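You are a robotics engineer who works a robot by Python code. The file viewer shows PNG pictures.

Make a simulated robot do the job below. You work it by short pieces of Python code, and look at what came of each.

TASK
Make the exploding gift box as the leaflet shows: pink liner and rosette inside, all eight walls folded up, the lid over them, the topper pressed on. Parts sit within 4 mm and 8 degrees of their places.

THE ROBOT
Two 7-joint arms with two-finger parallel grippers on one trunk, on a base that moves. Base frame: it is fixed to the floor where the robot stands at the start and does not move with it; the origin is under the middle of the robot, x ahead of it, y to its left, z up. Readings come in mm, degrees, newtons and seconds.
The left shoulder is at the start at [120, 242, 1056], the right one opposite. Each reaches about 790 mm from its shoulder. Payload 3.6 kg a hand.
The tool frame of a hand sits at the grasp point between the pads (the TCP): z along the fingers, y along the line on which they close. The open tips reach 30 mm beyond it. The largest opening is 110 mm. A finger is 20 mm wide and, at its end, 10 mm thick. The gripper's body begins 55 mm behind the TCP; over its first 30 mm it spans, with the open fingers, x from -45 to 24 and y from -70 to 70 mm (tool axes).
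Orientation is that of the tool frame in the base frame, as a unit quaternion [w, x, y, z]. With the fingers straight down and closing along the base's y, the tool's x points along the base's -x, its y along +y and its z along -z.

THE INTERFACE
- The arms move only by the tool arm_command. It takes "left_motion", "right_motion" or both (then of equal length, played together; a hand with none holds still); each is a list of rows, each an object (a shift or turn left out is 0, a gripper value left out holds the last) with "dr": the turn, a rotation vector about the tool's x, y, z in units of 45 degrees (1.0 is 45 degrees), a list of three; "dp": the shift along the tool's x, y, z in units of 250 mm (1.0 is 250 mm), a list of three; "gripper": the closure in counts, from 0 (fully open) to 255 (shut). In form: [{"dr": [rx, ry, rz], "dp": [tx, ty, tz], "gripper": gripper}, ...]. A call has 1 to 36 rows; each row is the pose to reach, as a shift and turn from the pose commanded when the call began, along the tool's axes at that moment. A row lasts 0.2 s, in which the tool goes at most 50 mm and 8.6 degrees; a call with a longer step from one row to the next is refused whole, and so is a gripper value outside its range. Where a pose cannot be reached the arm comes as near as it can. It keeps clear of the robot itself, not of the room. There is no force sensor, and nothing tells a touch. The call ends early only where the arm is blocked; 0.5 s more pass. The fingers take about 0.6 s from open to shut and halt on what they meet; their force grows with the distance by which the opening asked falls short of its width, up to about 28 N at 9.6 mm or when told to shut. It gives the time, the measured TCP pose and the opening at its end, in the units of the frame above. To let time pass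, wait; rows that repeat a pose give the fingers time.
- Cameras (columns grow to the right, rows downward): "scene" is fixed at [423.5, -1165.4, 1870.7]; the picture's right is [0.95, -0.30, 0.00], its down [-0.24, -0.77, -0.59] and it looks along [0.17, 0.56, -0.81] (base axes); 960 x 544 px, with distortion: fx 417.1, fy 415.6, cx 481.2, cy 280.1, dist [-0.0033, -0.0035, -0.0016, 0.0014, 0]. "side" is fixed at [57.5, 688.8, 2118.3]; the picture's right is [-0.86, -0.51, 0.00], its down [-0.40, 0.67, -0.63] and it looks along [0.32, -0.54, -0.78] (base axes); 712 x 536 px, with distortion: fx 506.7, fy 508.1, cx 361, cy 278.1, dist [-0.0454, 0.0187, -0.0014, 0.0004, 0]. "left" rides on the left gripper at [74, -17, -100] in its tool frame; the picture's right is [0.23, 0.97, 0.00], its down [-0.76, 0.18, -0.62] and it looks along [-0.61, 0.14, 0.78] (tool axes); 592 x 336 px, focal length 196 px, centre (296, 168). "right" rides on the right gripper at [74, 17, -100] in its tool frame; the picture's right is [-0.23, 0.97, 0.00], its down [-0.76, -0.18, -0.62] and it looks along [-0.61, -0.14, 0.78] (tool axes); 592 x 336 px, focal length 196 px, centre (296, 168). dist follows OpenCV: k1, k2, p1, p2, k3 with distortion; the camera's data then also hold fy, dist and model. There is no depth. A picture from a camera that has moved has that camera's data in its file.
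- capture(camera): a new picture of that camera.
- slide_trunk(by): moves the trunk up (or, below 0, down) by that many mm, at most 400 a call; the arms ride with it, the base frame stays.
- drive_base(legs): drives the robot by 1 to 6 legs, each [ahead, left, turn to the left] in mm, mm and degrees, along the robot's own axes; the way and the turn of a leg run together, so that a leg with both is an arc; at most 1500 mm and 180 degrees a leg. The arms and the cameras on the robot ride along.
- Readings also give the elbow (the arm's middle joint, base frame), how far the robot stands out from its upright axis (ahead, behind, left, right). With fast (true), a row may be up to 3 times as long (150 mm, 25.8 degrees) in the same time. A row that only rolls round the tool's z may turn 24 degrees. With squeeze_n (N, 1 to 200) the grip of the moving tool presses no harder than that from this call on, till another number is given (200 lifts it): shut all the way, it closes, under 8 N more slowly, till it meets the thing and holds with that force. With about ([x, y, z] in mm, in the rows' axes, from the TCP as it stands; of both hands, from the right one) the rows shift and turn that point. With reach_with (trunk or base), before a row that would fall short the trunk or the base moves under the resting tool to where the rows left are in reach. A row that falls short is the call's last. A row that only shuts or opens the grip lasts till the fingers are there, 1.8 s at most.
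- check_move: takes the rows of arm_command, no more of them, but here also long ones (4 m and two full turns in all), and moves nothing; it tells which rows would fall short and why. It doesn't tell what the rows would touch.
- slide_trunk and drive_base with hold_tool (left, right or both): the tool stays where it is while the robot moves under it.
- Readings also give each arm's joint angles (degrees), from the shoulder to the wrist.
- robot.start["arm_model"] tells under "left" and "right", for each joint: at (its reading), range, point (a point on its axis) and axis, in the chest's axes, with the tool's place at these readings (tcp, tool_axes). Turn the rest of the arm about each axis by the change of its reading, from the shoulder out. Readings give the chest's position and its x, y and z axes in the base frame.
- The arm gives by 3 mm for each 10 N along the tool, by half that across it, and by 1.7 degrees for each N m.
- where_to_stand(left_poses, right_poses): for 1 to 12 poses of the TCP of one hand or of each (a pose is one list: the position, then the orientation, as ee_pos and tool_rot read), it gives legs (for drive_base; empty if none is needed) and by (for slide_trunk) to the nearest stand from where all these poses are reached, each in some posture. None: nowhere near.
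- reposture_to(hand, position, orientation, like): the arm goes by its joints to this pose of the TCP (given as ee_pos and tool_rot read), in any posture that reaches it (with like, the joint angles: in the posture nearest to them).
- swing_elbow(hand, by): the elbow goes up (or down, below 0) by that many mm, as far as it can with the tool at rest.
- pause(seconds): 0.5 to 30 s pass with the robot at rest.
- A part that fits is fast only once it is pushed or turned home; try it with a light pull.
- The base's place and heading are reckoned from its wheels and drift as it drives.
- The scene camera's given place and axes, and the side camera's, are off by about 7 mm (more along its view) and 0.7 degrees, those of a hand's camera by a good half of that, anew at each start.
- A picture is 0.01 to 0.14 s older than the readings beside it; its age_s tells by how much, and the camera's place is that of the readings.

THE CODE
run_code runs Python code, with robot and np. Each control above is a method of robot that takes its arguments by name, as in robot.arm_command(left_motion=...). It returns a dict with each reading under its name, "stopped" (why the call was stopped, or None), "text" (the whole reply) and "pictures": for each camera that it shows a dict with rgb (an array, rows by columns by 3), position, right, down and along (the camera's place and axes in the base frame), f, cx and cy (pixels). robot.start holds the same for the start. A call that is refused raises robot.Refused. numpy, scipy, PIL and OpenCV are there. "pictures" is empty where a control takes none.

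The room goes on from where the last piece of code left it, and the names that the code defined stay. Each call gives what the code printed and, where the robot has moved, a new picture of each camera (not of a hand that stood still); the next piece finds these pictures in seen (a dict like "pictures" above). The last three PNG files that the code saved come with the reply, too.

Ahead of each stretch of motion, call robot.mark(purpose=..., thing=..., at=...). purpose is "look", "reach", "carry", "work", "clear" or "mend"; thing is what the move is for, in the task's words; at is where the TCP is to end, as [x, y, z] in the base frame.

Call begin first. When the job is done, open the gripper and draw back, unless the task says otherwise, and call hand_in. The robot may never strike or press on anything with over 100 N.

Request:
begin()

```text
The code runs in /workdir/runs/start0.
time: 0.0
left_ee_pos: [456.3, 318.3, 1065.0]
left_tool_rot: [0.0, -0.001, 1.0, 0.0]
left_width: 109.9
left_joint angles: [154.4, 61.1, -112.0, 109.0, 163.9, -128.6, 92.7]
left_elbow: [245.3, 500.6, 1178.1]
right_ee_pos: [404.4, -77.1, 1070.6]
right_tool_rot: [-0.001, 0.0, 1.0, 0.0]
right_width: 109.8
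right_joint angles: [140.6, 27.7, -88.2, 111.6, -94.1, 116.5, -133.0]
right_elbow: [359.7, -362.1, 1218.0]
trunk travel left (down, up): [-175.0, 588.0]
robot x, y, heading: [0.3, -0.5, -0.1]
stands out: [509.0, 270.0, 575.0, 418.0]
chest position: [101.6, 0.7, 1061.6]
chest axes: [[0.9595, 0.0, -0.2819], [0.0, 1.0, -0.0001], [0.2819, 0.0001, 0.9595]]
at 0 s; pictures: scene, right, left, side
```

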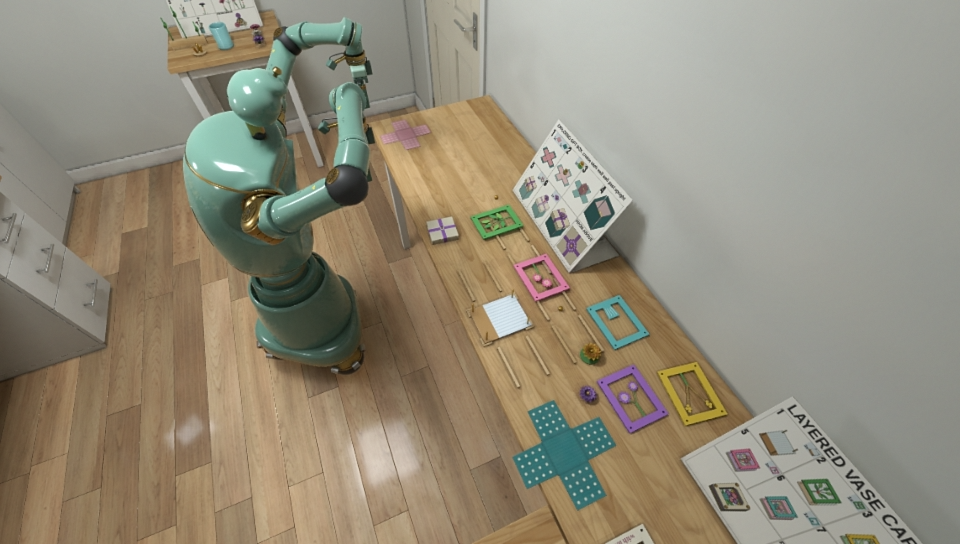

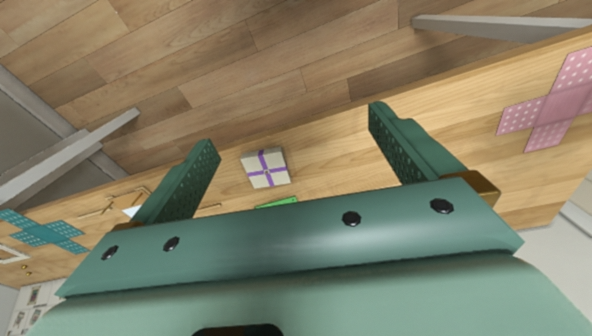

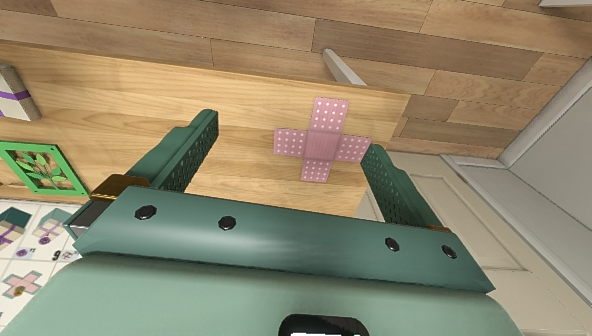

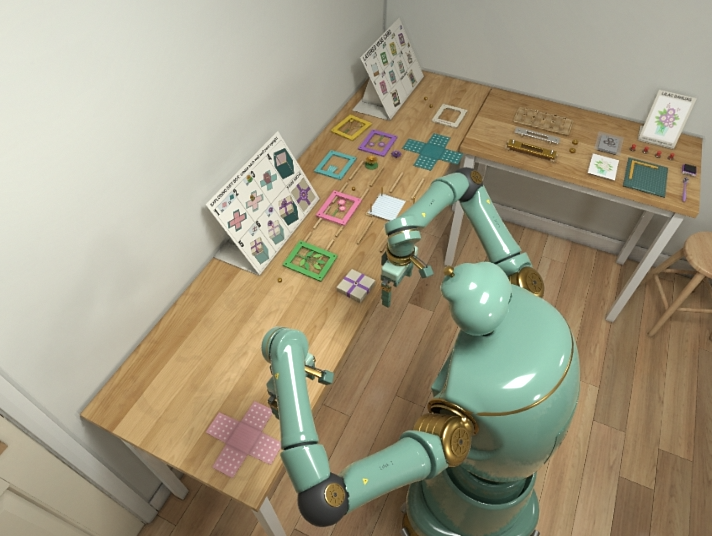

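```python
import numpy as np, cv2
from PIL import Image
S=robot.start
print(S.keys())
for k,v in S['pictures'].items():
    print(k,{a:(b if a!='rgb' else b.shape) for a,b in v.items()})
print(S['arm_model'])
def crop(p,box,s,name,interp=Image.LANCZOS):
    im=Image.fromarray(p['rgb'] if isinstance(p,dict) else p).crop(box)
    im=im.resize((int(im.width*s),int(im.height*s)),interp); im.save(name); return im
crop(S['pictures']['scene'],(500,110,650,285),6,'a.png')
crop(S['pictures']['side'],(195,125,330,285),6,'b.png')
crop(S['pictures']['scene'],(490,320,680,520),5,'c.png')
```

```text
dict_keys(['stopped', 'text', 'time', 'left_ee_pos', 'left_tool_rot', 'left_width', 'left_joint angles', 'left_elbow', 'right_ee_pos', 'right_tool_rot', 'right_width', 'right_joint angles', 'right_elbow', 'trunk travel left (down, up)', 'robot x, y, heading', 'stands out', 'chest position', 'chest axes', 'pictures', 'arm_model'])
scene {'position': array([  423.5, -1165.4,  1870.7]), 'right': array([ 0.9544, -0.2987,  0.    ]), 'down': array([-0.2421, -0.7736, -0.5856]), 'along': array([ 0.1749,  0.5588, -0.8106]), 'f': 417.1, 'cx': 481.2, 'cy': 280.1, 'fy': 415.6, 'dist': array([-0.0033, -0.0035, -0.0016,  0.0014,  0.    ]), 'model': 'radial', 'age_s': 0.023, 'rgb': (544, 960, 3)}
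right {'position': array([ 331.1,  -61. , 1171.3]), 'right': array([2.273e-01, 9.738e-01, 9.000e-04]), 'down': array([ 0.7625, -0.1785,  0.6219]), 'along': array([ 0.6058, -0.1406, -0.7831]), 'f': 195.5, 'cx': 296.0, 'cy': 168.0, 'age_s': 0.037, 'rgb': (336, 592, 3)}
left {'position': array([ 381.6,  299.8, 1165.3]), 'right': array([-2.290e-01,  9.734e-01, -6.000e-04]), 'down': array([0.7614, 0.1795, 0.623 ]), 'along': array([ 0.6065,  0.1422, -0.7822]), 'f': 195.5, 'cx': 296.0, 'cy': 168.0, 'age_s': 0.036, 'rgb': (336, 592, 3)}
side {'position': array([  57.5,  688.8, 2118.3]), 'right': array([-0.8586, -0.5126,  0.    ]), 'down': array([-0.3974,  0.6657, -0.6316]), 'along': array([ 0.3237, -0.5423, -0.7753]), 'f': 506.7, 'cx': 361.0, 'cy': 278.1, 'fy': 508.1, 'dist': array([-0.0454,  0.0187, -0.0014,  0.0004,  0.    ]), 'model': 'radial', 'age_s': 0.034, 'rgb': (536, 712, 3)}
{'left': {'at': [154.44, 61.13, -111.98, 109.03, 163.86, -128.56, 92.73], 'range': [[-66.0, 170.0], [-23.0, 147.0], [-147.0, 147.0], [2.0, 144.0], [-164.0, 164.0], [-164.0, 164.0], [-172.0, 172.0]], 'point': [[19.3, 173.6, 0.1], [19.3, 241.6, 0.2], [38.7, 323.6, 40.9], [104.2, 501.7, 152.8], [170.2, 456.3, 206.9], [284.2, 317.5, 284.9], [299.7, 317.5, 232.2]], 'axis': [[0.0, -1.0, -0.0001], [-0.9024, -0.0001, 0.4308], [-0.208, -0.8756, -0.4359], [0.6956, 0.1808, -0.6953], [-0.5822, 0.7089, -0.3981], [-0.9711, 0.04, 0.2352], [-0.2827, 0.0001, 0.9592]], 'slides': [False, False, False, False, False, False, False], 'tcp': [337.9, 317.4, 102.7], 'tool_axes': [[-0.9592, -0.0014, -0.2827], [-0.0013, 1.0, -0.0005], [0.2827, -0.0001, -0.9592]]}, 'right': {'at': [140.55, 27.69, -88.18, 111.61, -94.1, 116.47, -133.03], 'range': [[-66.0, 170.0], [-23.0, 147.0], [-147.0, 147.0], [2.0, 144.0], [-164.0, 164.0], [-164.0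, 164.0], [-172.0, 172.0]], 'point': [[19.3, -173.8, 0.1], [19.3, -241.8, 0.1], [71.9, -285.3, 64.1], [202.6, -361.0, 224.6], [224.8, -272.5, 256.5], [233.5, -77.9, 276.2], [249.0, -77.9, 223.4]], 'axis': [[0.0, -1.0, -0.0001], [0.7726, 0.0001, -0.6349], [0.5622, -0.4648, 0.6841], [-0.7816, -0.0282, 0.6231], [0.0443, 0.9939, 0.1006], [-0.4668, 0.5907, -0.6582], [0.2815, 0.0001, -0.9596]], 'slides': [False, False, False, False, False, False, False], 'tcp': [287.0, -77.9, 93.9], 'tool_axes': [[-0.9596, -0.0003, -0.2815], [-0.0003, 1.0, 0.0], [0.2815, 0.0001, -0.9596]]}}
at 0 s; pictures: a.png, b.png, c.png
```

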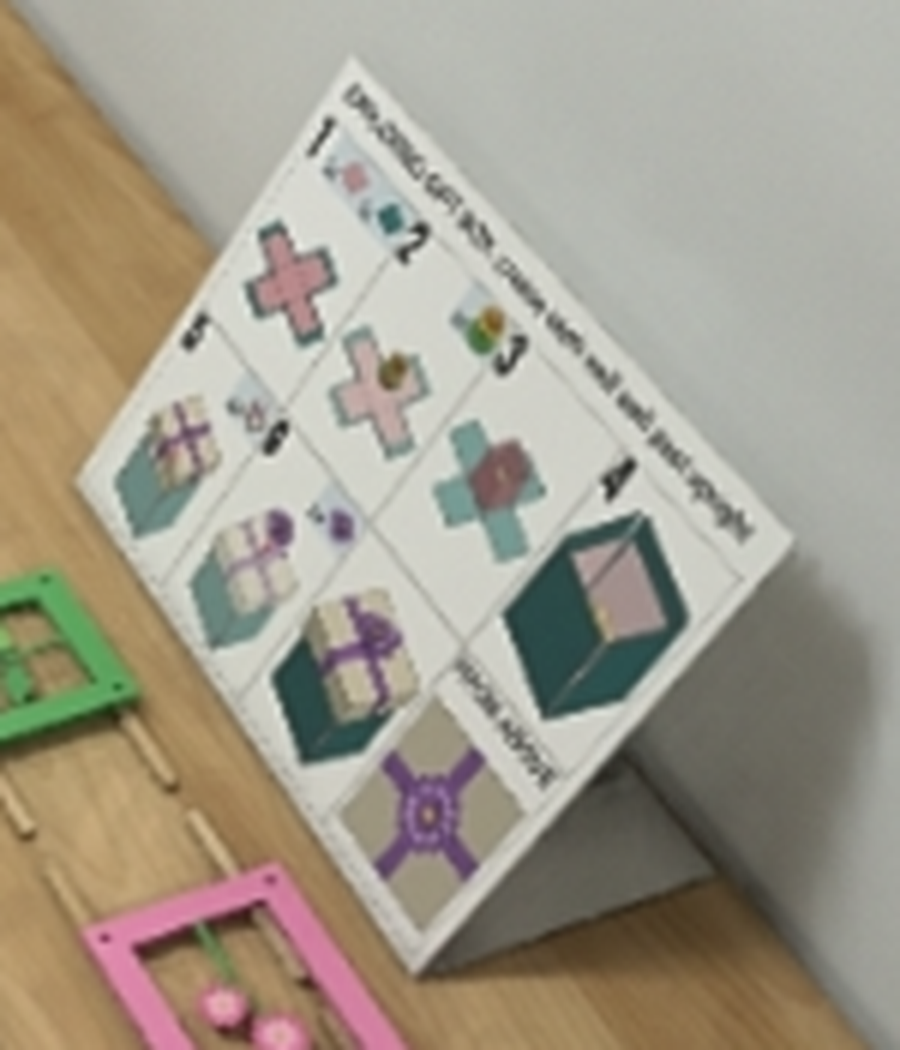

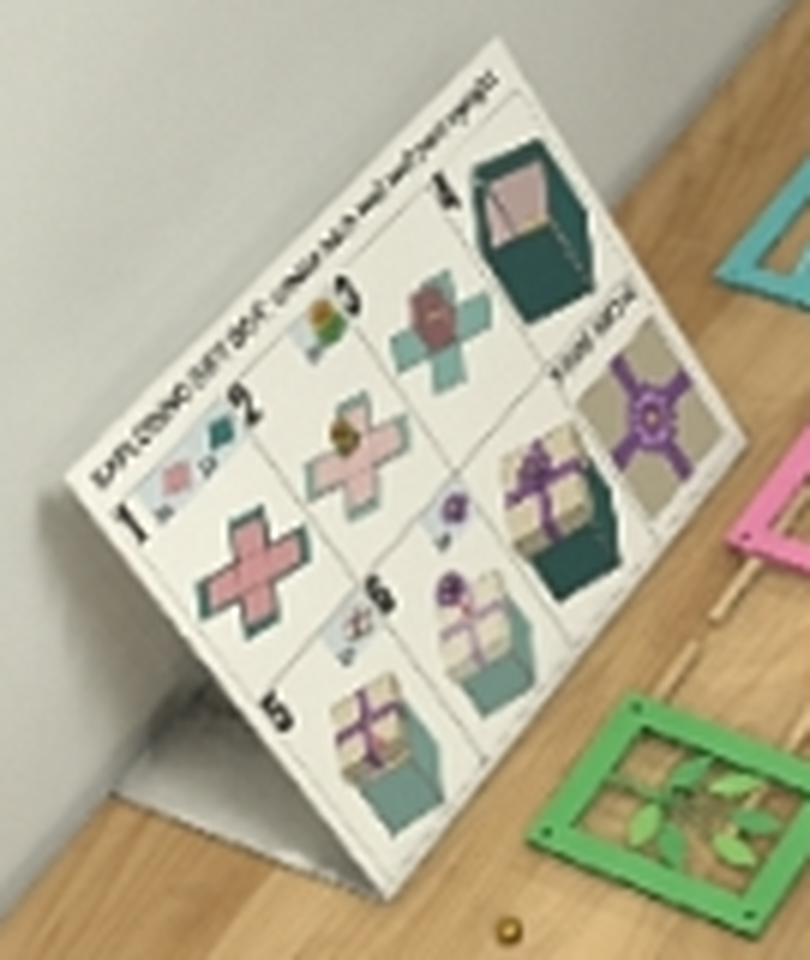

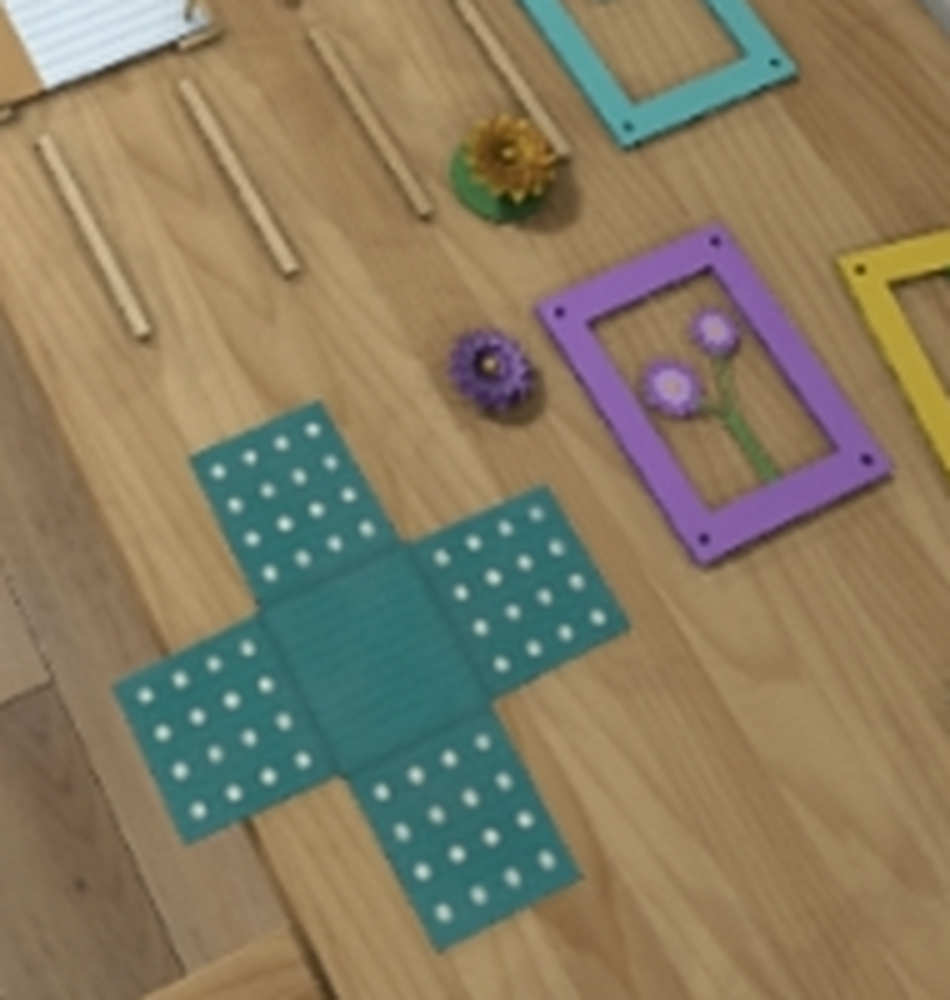

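```python
def camR(p): 
    R=np.array([p['right'],p['down'],p['along']],float)
    u,s,vt=np.linalg.svd(R); return u@vt
def camK(p): return np.array([[p['f'],0,p['cx']],[0,p.get('fy',p['f']),p['cy']],[0,0,1.]])
def camD(p): return np.array(p.get('dist',np.zeros(5)),float)
def ray(p,uv):
    n=cv2.undistortPoints(np.array([[uv]],float),camK(p),camD(p))[0,0]
    d=camR(p).T@np.array([n[0],n[1],1]); return np.array(p['position'],float),d/np.linalg.norm(d)
def onz(p,uv,z):
    o,d=ray(p,uv); return o+d*(z-o[2])/d[2]
def proj(p,P):
    P=np.array(P,float).reshape(-1,3)
    c=(P-p['position'])@camR(p).T
    uv,_=cv2.projectPoints(c,np.zeros(3),np.zeros(3),camK(p),camD(p)); return uv[:,0]
def tri(*obs):
    A=np.zeros((3,3));b=np.zeros(3);rs=[]
    for p,uv in obs:
        o,d=ray(p,uv);M=np.eye(3)-np.outer(d,d);A+=M;b+=M@o;rs.append((o,M))
    X=np.linalg.solve(A,b); return X,[round(float(np.linalg.norm(M@(X-o))),1) for o,M in rs]
def ortho(p,x0,x1,y0,y1,z,s,name=None,grid=50):
    # picture: up=+x, left=+y
    xs=np.arange(x1,x0,-1/s); ys=np.arange(y1,y0,-1/s)
    X,Y=np.meshgrid(xs,ys,indexing='ij')
    P=np.stack([X,Y,np.full_like(X,z)],-1).reshape(-1,3)
    c=(P-p['position'])@camR(p).T
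    x=c[:,0]/c[:,2];y=c[:,1]/c[:,2];k=camD(p);r2=x*x+y*y
    rad=1+k[0]*r2+k[1]*r2*r2+k[4]*r2**3
    xd=x*rad+2*k[2]*x*y+k[3]*(r2+2*x*x); yd=y*rad+k[2]*(r2+2*y*y)+2*k[3]*x*y
    K=camK(p);u=K[0,0]*xd+K[0,2];v=K[1,1]*yd+K[1,2]
    u[c[:,2]<=0]=-100
    im=cv2.remap(p['rgb'],u.reshape(X.shape).astype(np.float32),v.reshape(X.shape).astype(np.float32),cv2.INTER_CUBIC)
    im=np.ascontiguousarray(im)
    if grid:
        for g in np.arange(np.ceil(x0/grid)*grid,x1,grid):
            r=int(round((x1-g)*s)); cv2.line(im,(0,r),(12,r),(255,0,0),1); cv2.putText(im,str(int(g)),(14,r+4),0,0.4,(255,0,0),1)
            for h in np.arange(np.ceil(y0/grid)*grid,y1,grid):
                cv2.drawMarker(im,(int(round((y1-h)*s)),r),(255,0,0),cv2.MARKER_CROSS,5,1)
        for g in np.arange(np.ceil(y0/grid)*grid,y1,grid):
            r=int(round((y1-g)*s)); cv2.line(im,(r,0),(r,12),(255,0,0),1); cv2.putText(im,str(int(g)),(r-15,24),0,0.4,(255,0,0),1)
    if name: Image.fromarray(im).save(name)
    return im
P0=S['pictures']; sc=P0['scene']; sd=P0['side']
def rect(p,q,W,H):
    M=cv2.getPerspectiveTransform(np.float32(q),np.float32([[0,0],[W,0],[W,H],[0,H]]))
    return cv2.warpPerspective(p['rgb'],M,(W,H),flags=cv2.INTER_CUBIC)
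a=rect(sc,[(500+352/6-.5,110+55/6-.5),(500+795/6-.5,110+540/6-.5),(500+418/6-.5,110+975/6-.5),(500+75/6-.5,110+482/6-.5)],1000,640)
b=rect(sd,[(195+65/6-.5,125+478/6-.5),(195+498/6-.5,125+35/6-.5),(195+748/6-.5,125+440/6-.5),(195+388/6-.5,125+900/6-.5)],1000,640)
Image.fromarray(np.vstack([a,b])).save('a.png')
crop(sd,(350,90,480,200),8,'b.png')
crop(sd,(190,385,300,495),8,'c.png')
```

```text
at 0 s; pictures: a.png, b.png, c.png
```

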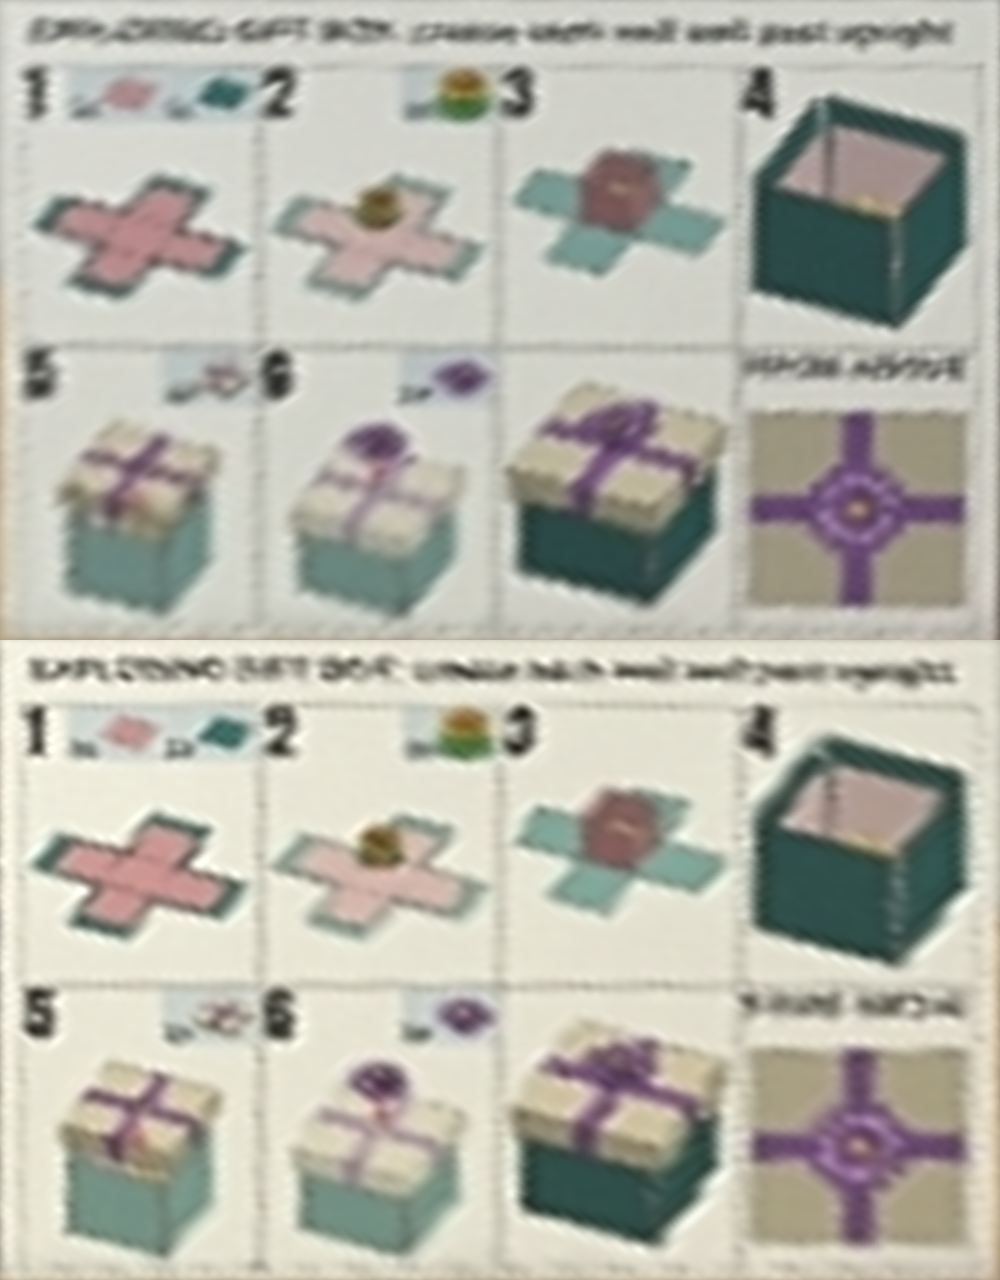

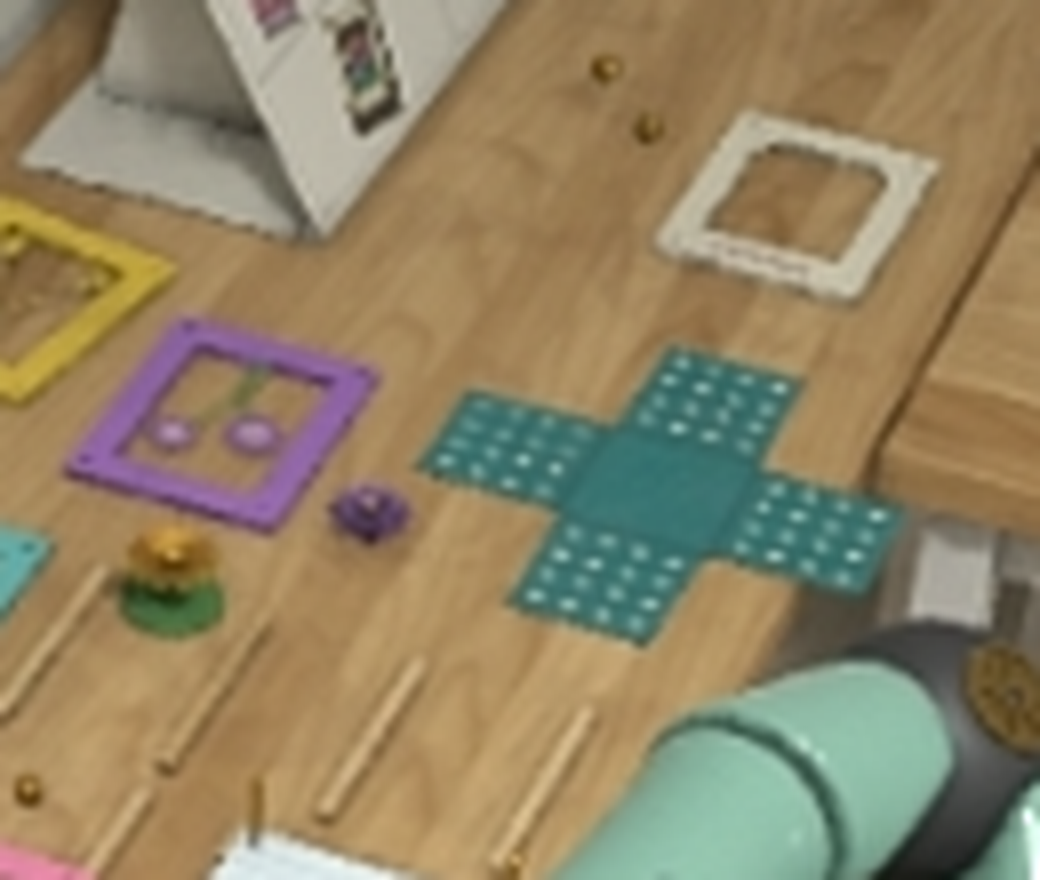

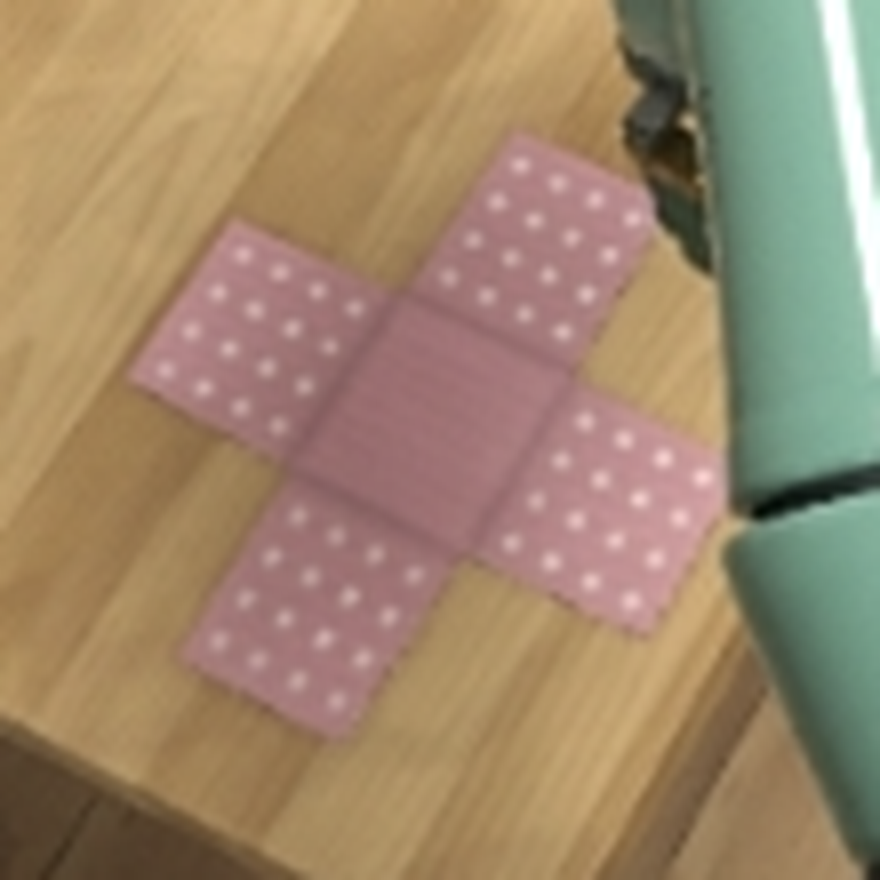

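```python
def c2(box0,s,uv): return (box0[0]+(uv[0]+.5)/s-.5, box0[1]+(uv[1]+.5)/s-.5)
A=lambda uv:c2((490,320),5,uv); B=lambda uv:c2((350,90),8,uv)
pairs={'t+y,-x':((190,457),(645,645)),'t+y,+x':((321,400),(508,602)),'t+x,+y':((547,485),(420,467)),'t+x,-y':((631,628),(470,390)),
't-y,+x':((583,877),(673,343)),'t-y,-x':((442,953),(803,380)),'t-x,-y':((186,846),(907,513)),'t-x,+y':((112,686),(865,595)),
'topper':((489,364),(371,499)),'ros':((507,152),(172,552))}
for k,(a,b) in pairs.items():
    X,e=tri((sc,A(a)),(sd,B(b))); print(k,X.round(1),e)
crop(sc,(370,110,440,160),12,'a.png')
crop(P0['left'],(260,80,390,200),7,'b.png')
crop(sc,(415,205,475,255),14,'c.png')
```

```text
t+y,-x [ 649.4 -861.3  800.2] [5.8, 5.8]
t+y,+x [ 724.8 -854.1  801.7] [5.0, 5.0]
t+x,+y [ 816.8 -930.2  802. ] [4.4, 4.4]
t+x,-y [  825.4 -1006.2   800.4] [5.2, 5.2]
t-y,+x [  749.5 -1099.7   802.6] [4.4, 4.4]
t-y,-x [  674.9 -1108.5   800.7] [4.7, 4.7]
t-x,-y [  580.3 -1032.3   799.2] [4.5, 4.5]
t-x,+y [ 571.1 -955.6  801.1] [4.3, 4.3]
topper [ 811.8 -867.9  822. ] [6.6, 6.6]
ros [ 870.7 -763.9  833. ] [6.9, 6.9]
at 0 s; pictures: a.png, b.png, c.png
```

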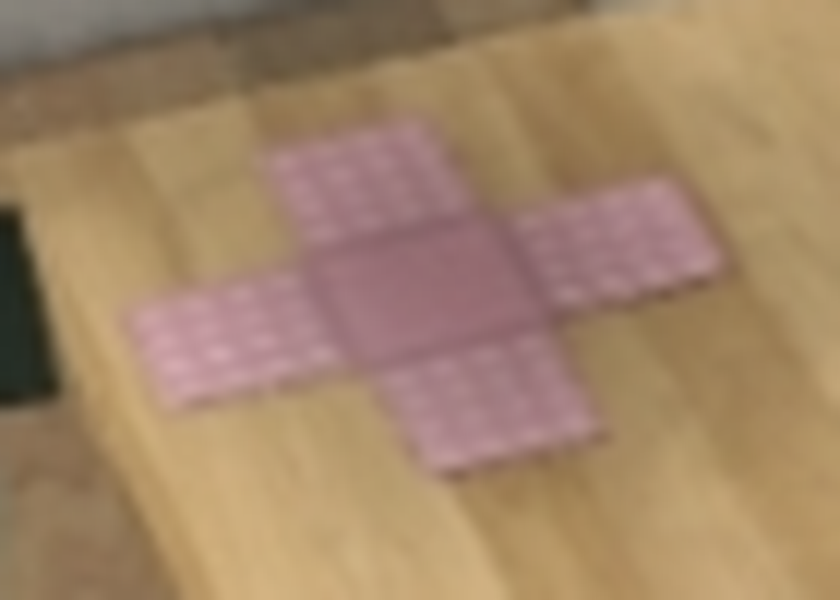

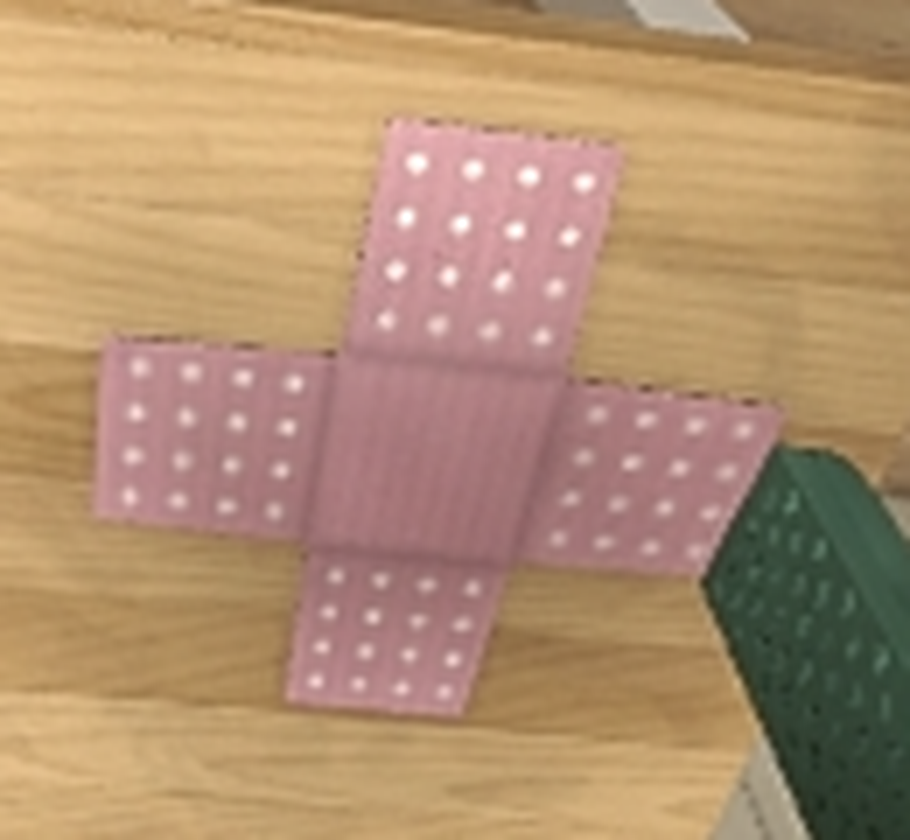

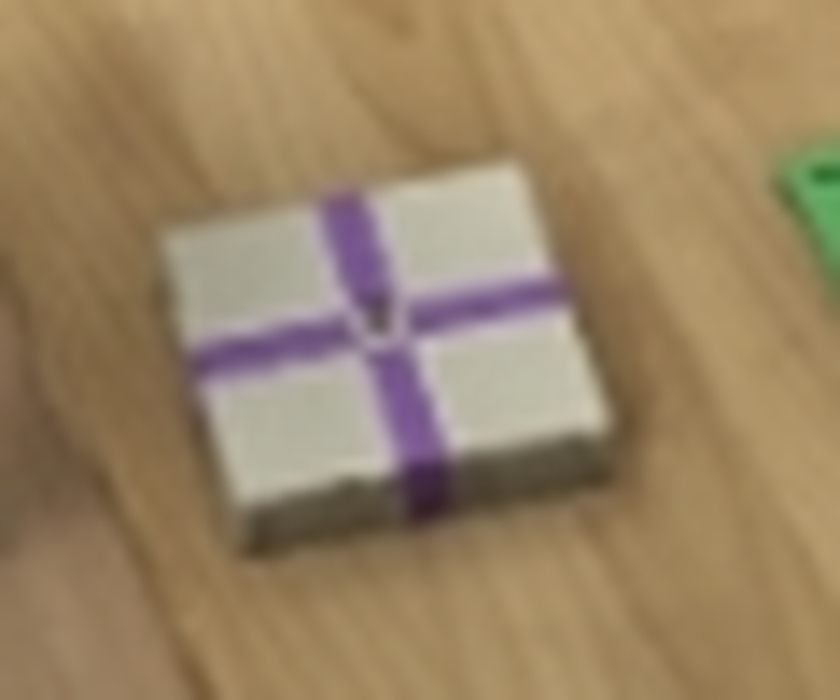

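```python
a=ortho(sc,350,1250,-1400,650,800,0.8,None,100)
b=ortho(sd,350,1250,-1400,650,800,0.8,None,100)
Image.fromarray(np.vstack([a,b])).save('a.png')
a=ortho(sd,550,880,250,620,800,2.2);b=ortho(P0['left'],550,880,250,620,800,2.2)
Image.fromarray(np.hstack([a,b])).save('b.png')
a=ortho(sc,500,950,-1200,-700,800,2.2,'c.png')
A=lambda uv:c2((370,110),12,uv); B=lambda uv:c2((190,385),8,uv); C=lambda uv:c2((260,80),7,uv)
pp={'-x+y':((124,310),(648,637),(624,146)),'+x+y':((668,173),(129,376),(467,717)),'+x-y':((731,270),(235,216),(287,703)),'-y+x':((608,434),(519,126),(95,517)),'+y+x':((424,116),(181,657),(701,578))}
for k,(a,b,c) in pp.items():
    print(k,[x for x in tri((sc,A(a)),(sd,B(b)))],[x for x in tri((sc,A(a)),(sd,B(b)),(P0['left'],C(c)))], onz(P0['left'],C(c),800).round(1))
```

```text
-x+y [array([479.70993354, 422.19213419, 804.68801111]), [9.1, 9.1]] [array([480.7868224 , 422.54147881, 805.20279816]), [10.3, 7.9, 2.5]] [484.7 425.3 800. ]
+x+y [array([680.90739415, 443.48107001, 806.87166612]), [9.9, 9.9]] [array([681.25342216, 444.78550033, 808.43541135]), [11.1, 8.8, 3.2]] [691.4 451.3 800. ]
+x-y [array([688.96023982, 380.50553336, 806.1203644 ]), [9.4, 9.4]] [array([689.56383944, 381.81826249, 807.63477261]), [10.9, 8.1, 3.4]] [699.7 386.2 800. ]
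-y+x [array([626.83772501, 302.42039046, 804.98249292]), [8.9, 8.9]] [array([627.92264694, 303.98997114, 806.03643282]), [10.6, 7.4, 3.8]] [635.8 306.4 800. ]
+y+x [array([603.87197503, 506.24436988, 805.56814732]), [9.8, 9.8]] [array([605.43258082, 504.43038512, 806.72501942]), [11.4, 8.4, 4.0]] [613.7 506.9 800. ]
at 0 s; pictures: a.png, b.png, c.png
```

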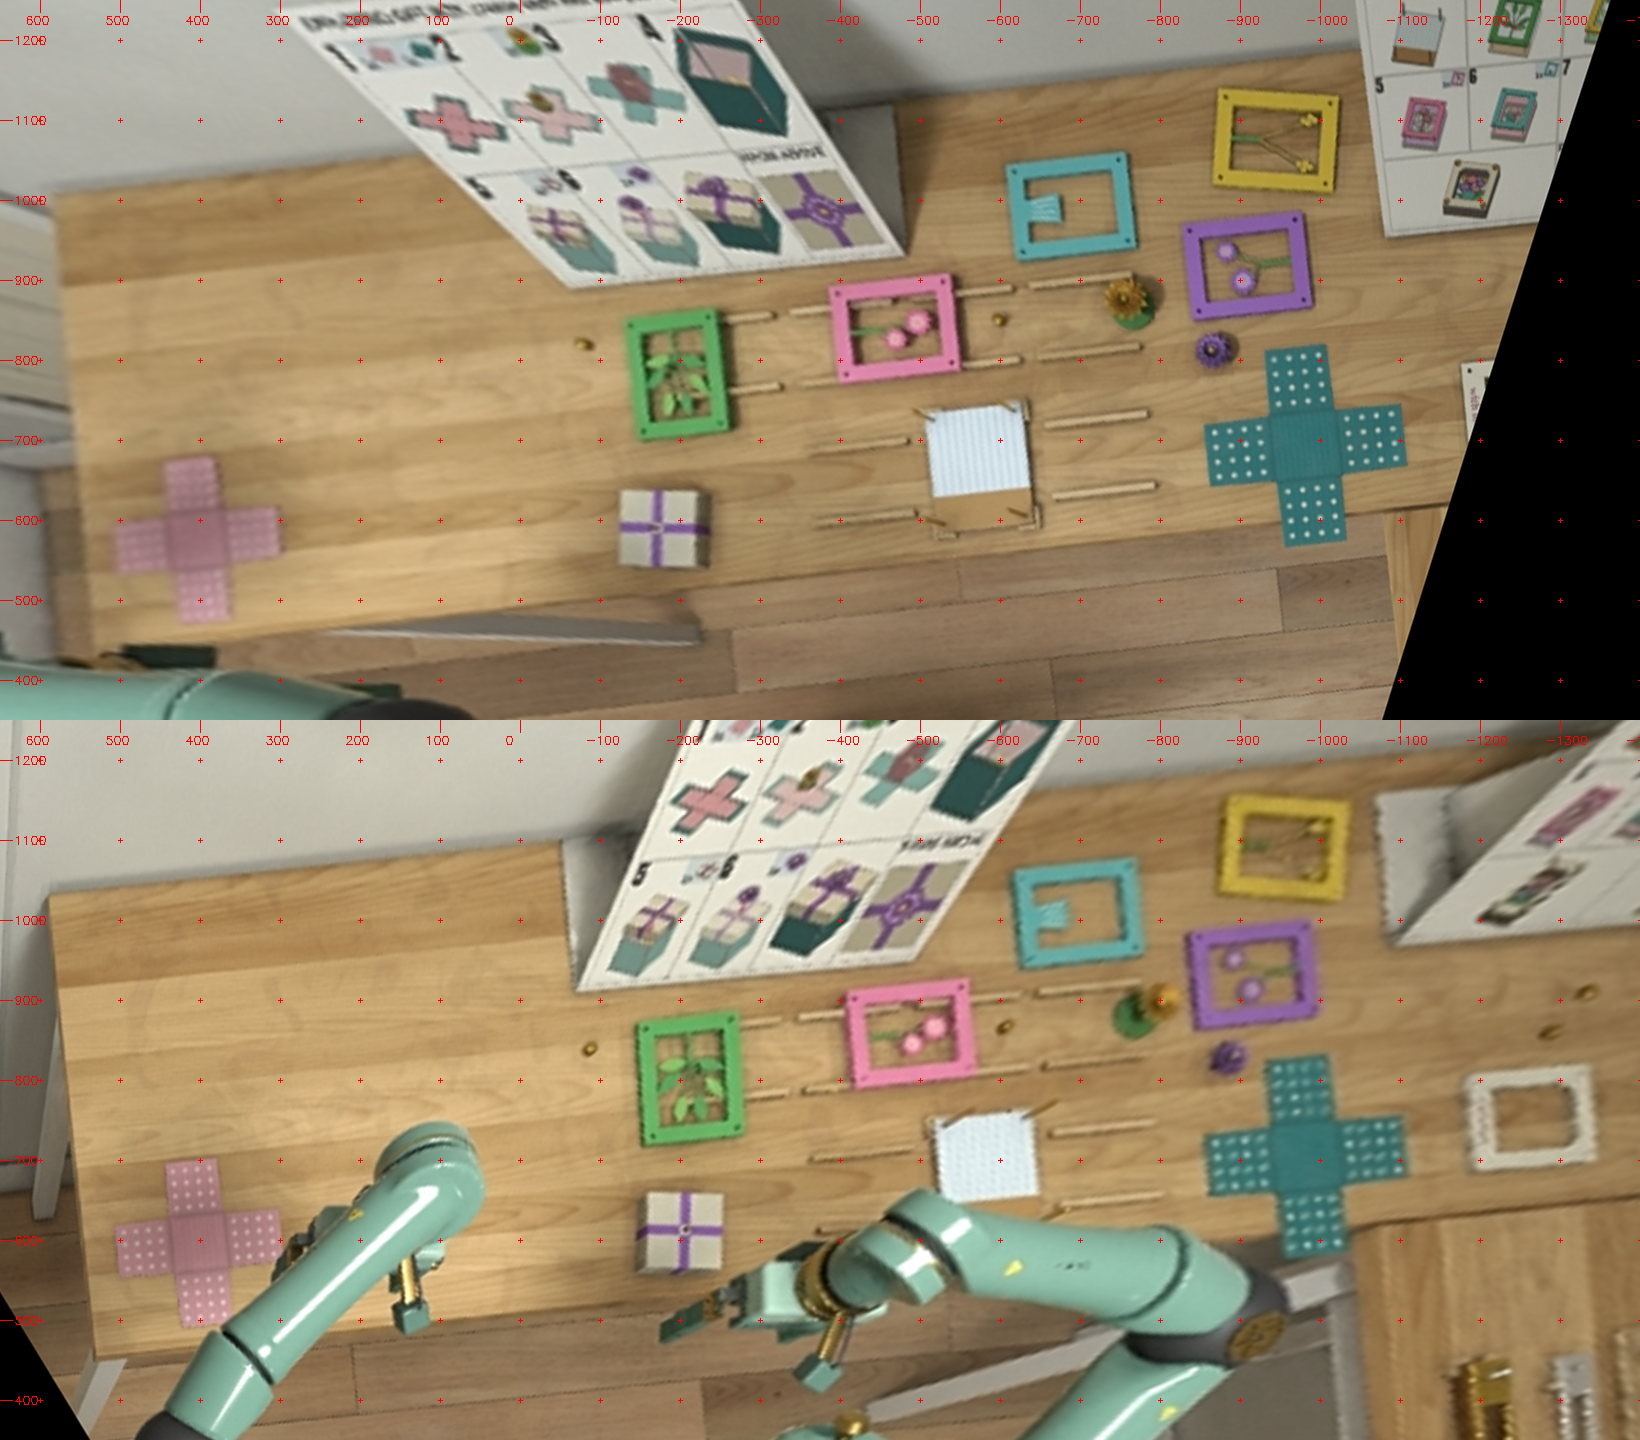

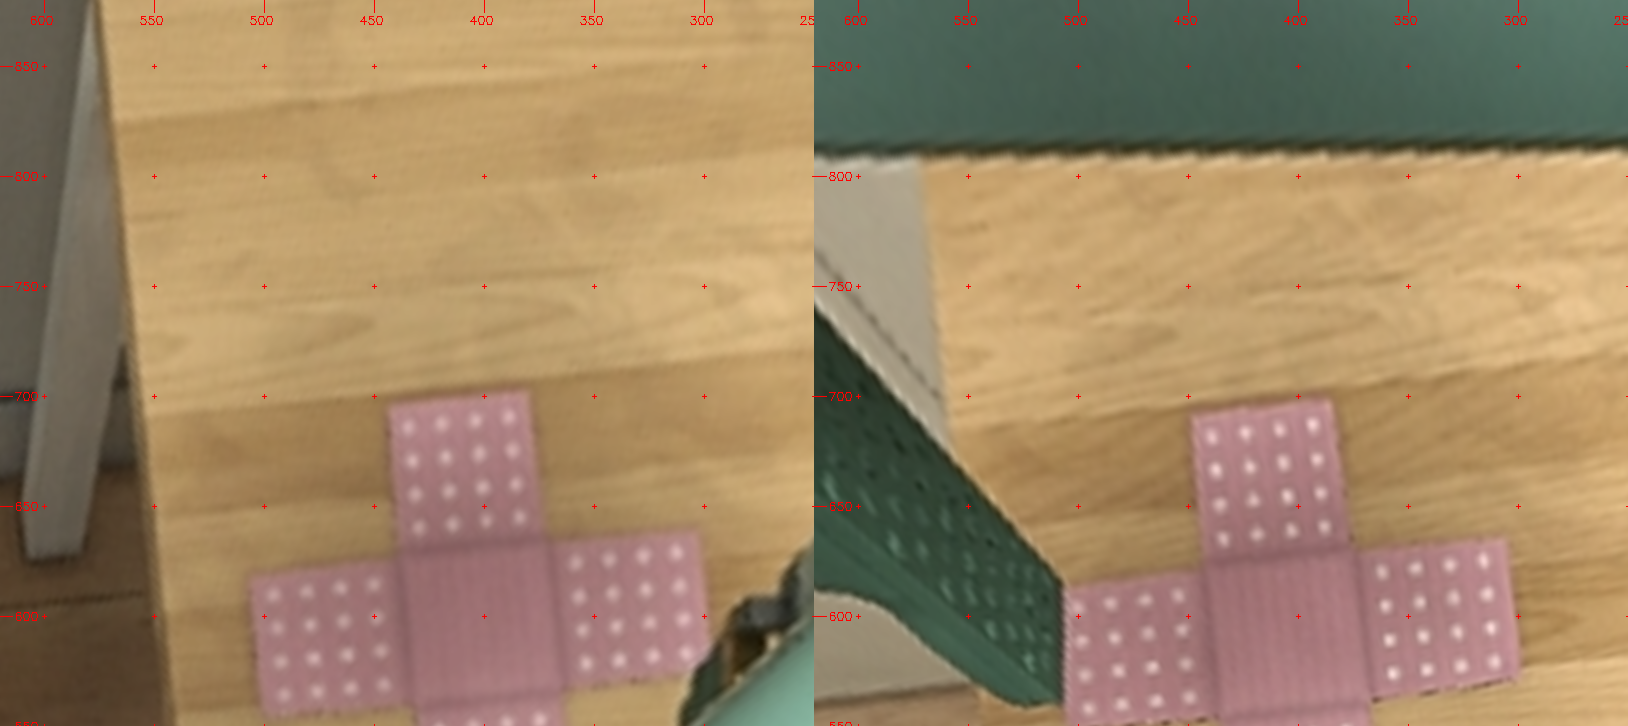

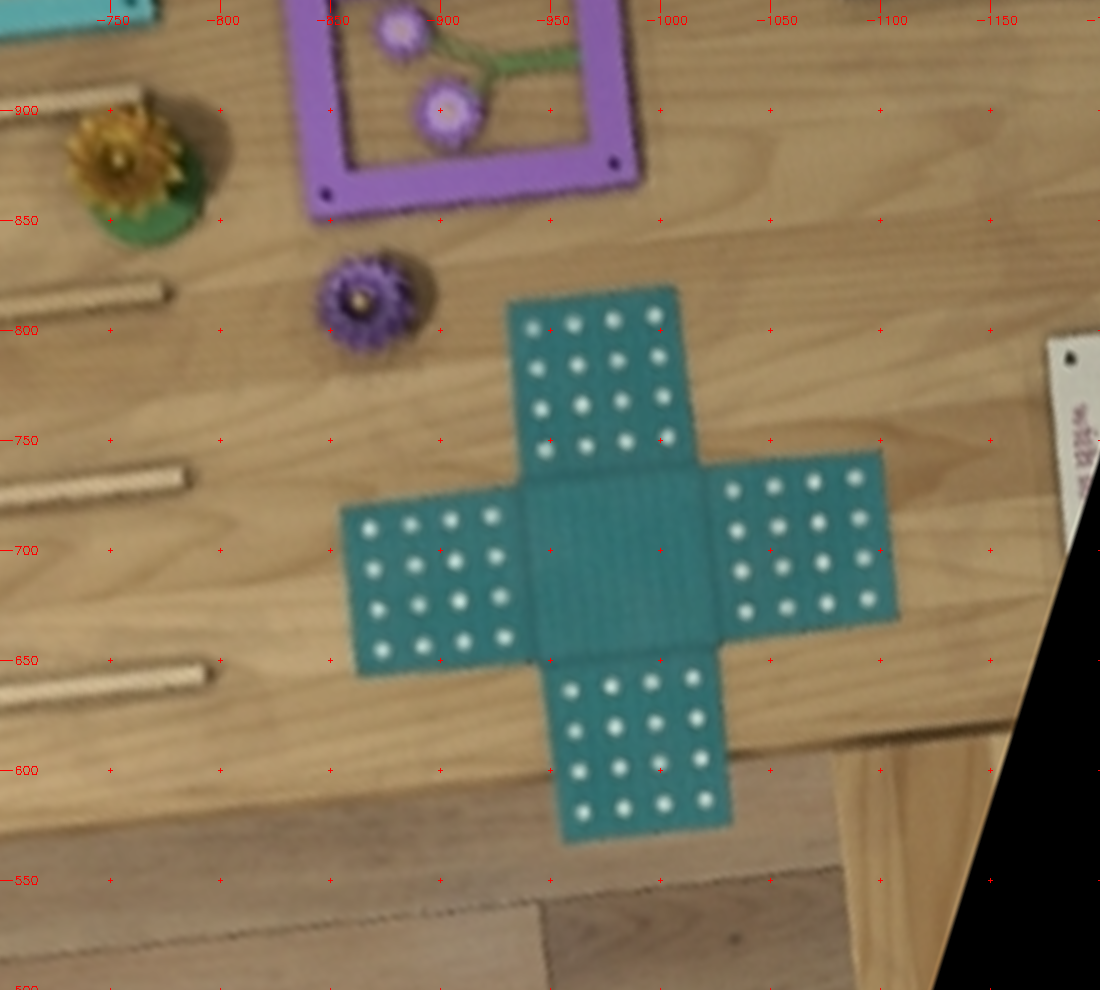

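```python
crop(P0['left'],(60,80,520,300),3,'a.png')
a=crop(sc,(300,10,400,160),6,'b.png'); b=crop(sd,(360,200,460,320),7.5,'b.png')
w=Image.new('RGB',(a.width+b.width,900));w.paste(a,(0,0));w.paste(b,(a.width,0));w.save('b.png')
crop(sd,(380,60,712,360),4,'c.png')
print(S['text'])
print([m for m in dir(robot) if not m.startswith('_')])
```

```text
time: 0.0
left_ee_pos: [456.3, 318.3, 1065.0]
left_tool_rot: [0.0, -0.001, 1.0, 0.0]
left_width: 109.9
left_joint angles: [154.4, 61.1, -112.0, 109.0, 163.9, -128.6, 92.7]
left_elbow: [245.3, 500.6, 1178.1]
right_ee_pos: [404.4, -77.1, 1070.6]
right_tool_rot: [-0.001, 0.0, 1.0, 0.0]
right_width: 109.8
right_joint angles: [140.6, 27.7, -88.2, 111.6, -94.1, 116.5, -133.0]
right_elbow: [359.7, -362.1, 1218.0]
trunk travel left (down, up): [-175.0, 588.0]
robot x, y, heading: [0.3, -0.5, -0.1]
stands out: [509.0, 270.0, 575.0, 418.0]
chest position: [101.6, 0.7, 1061.6]
chest axes: [[0.9595, 0.0, -0.2819], [0.0, 1.0, -0.0001], [0.2819, 0.0001, 0.9595]]
['Refused', 'start']
at 0 s; pictures: a.png, b.png, c.png
```

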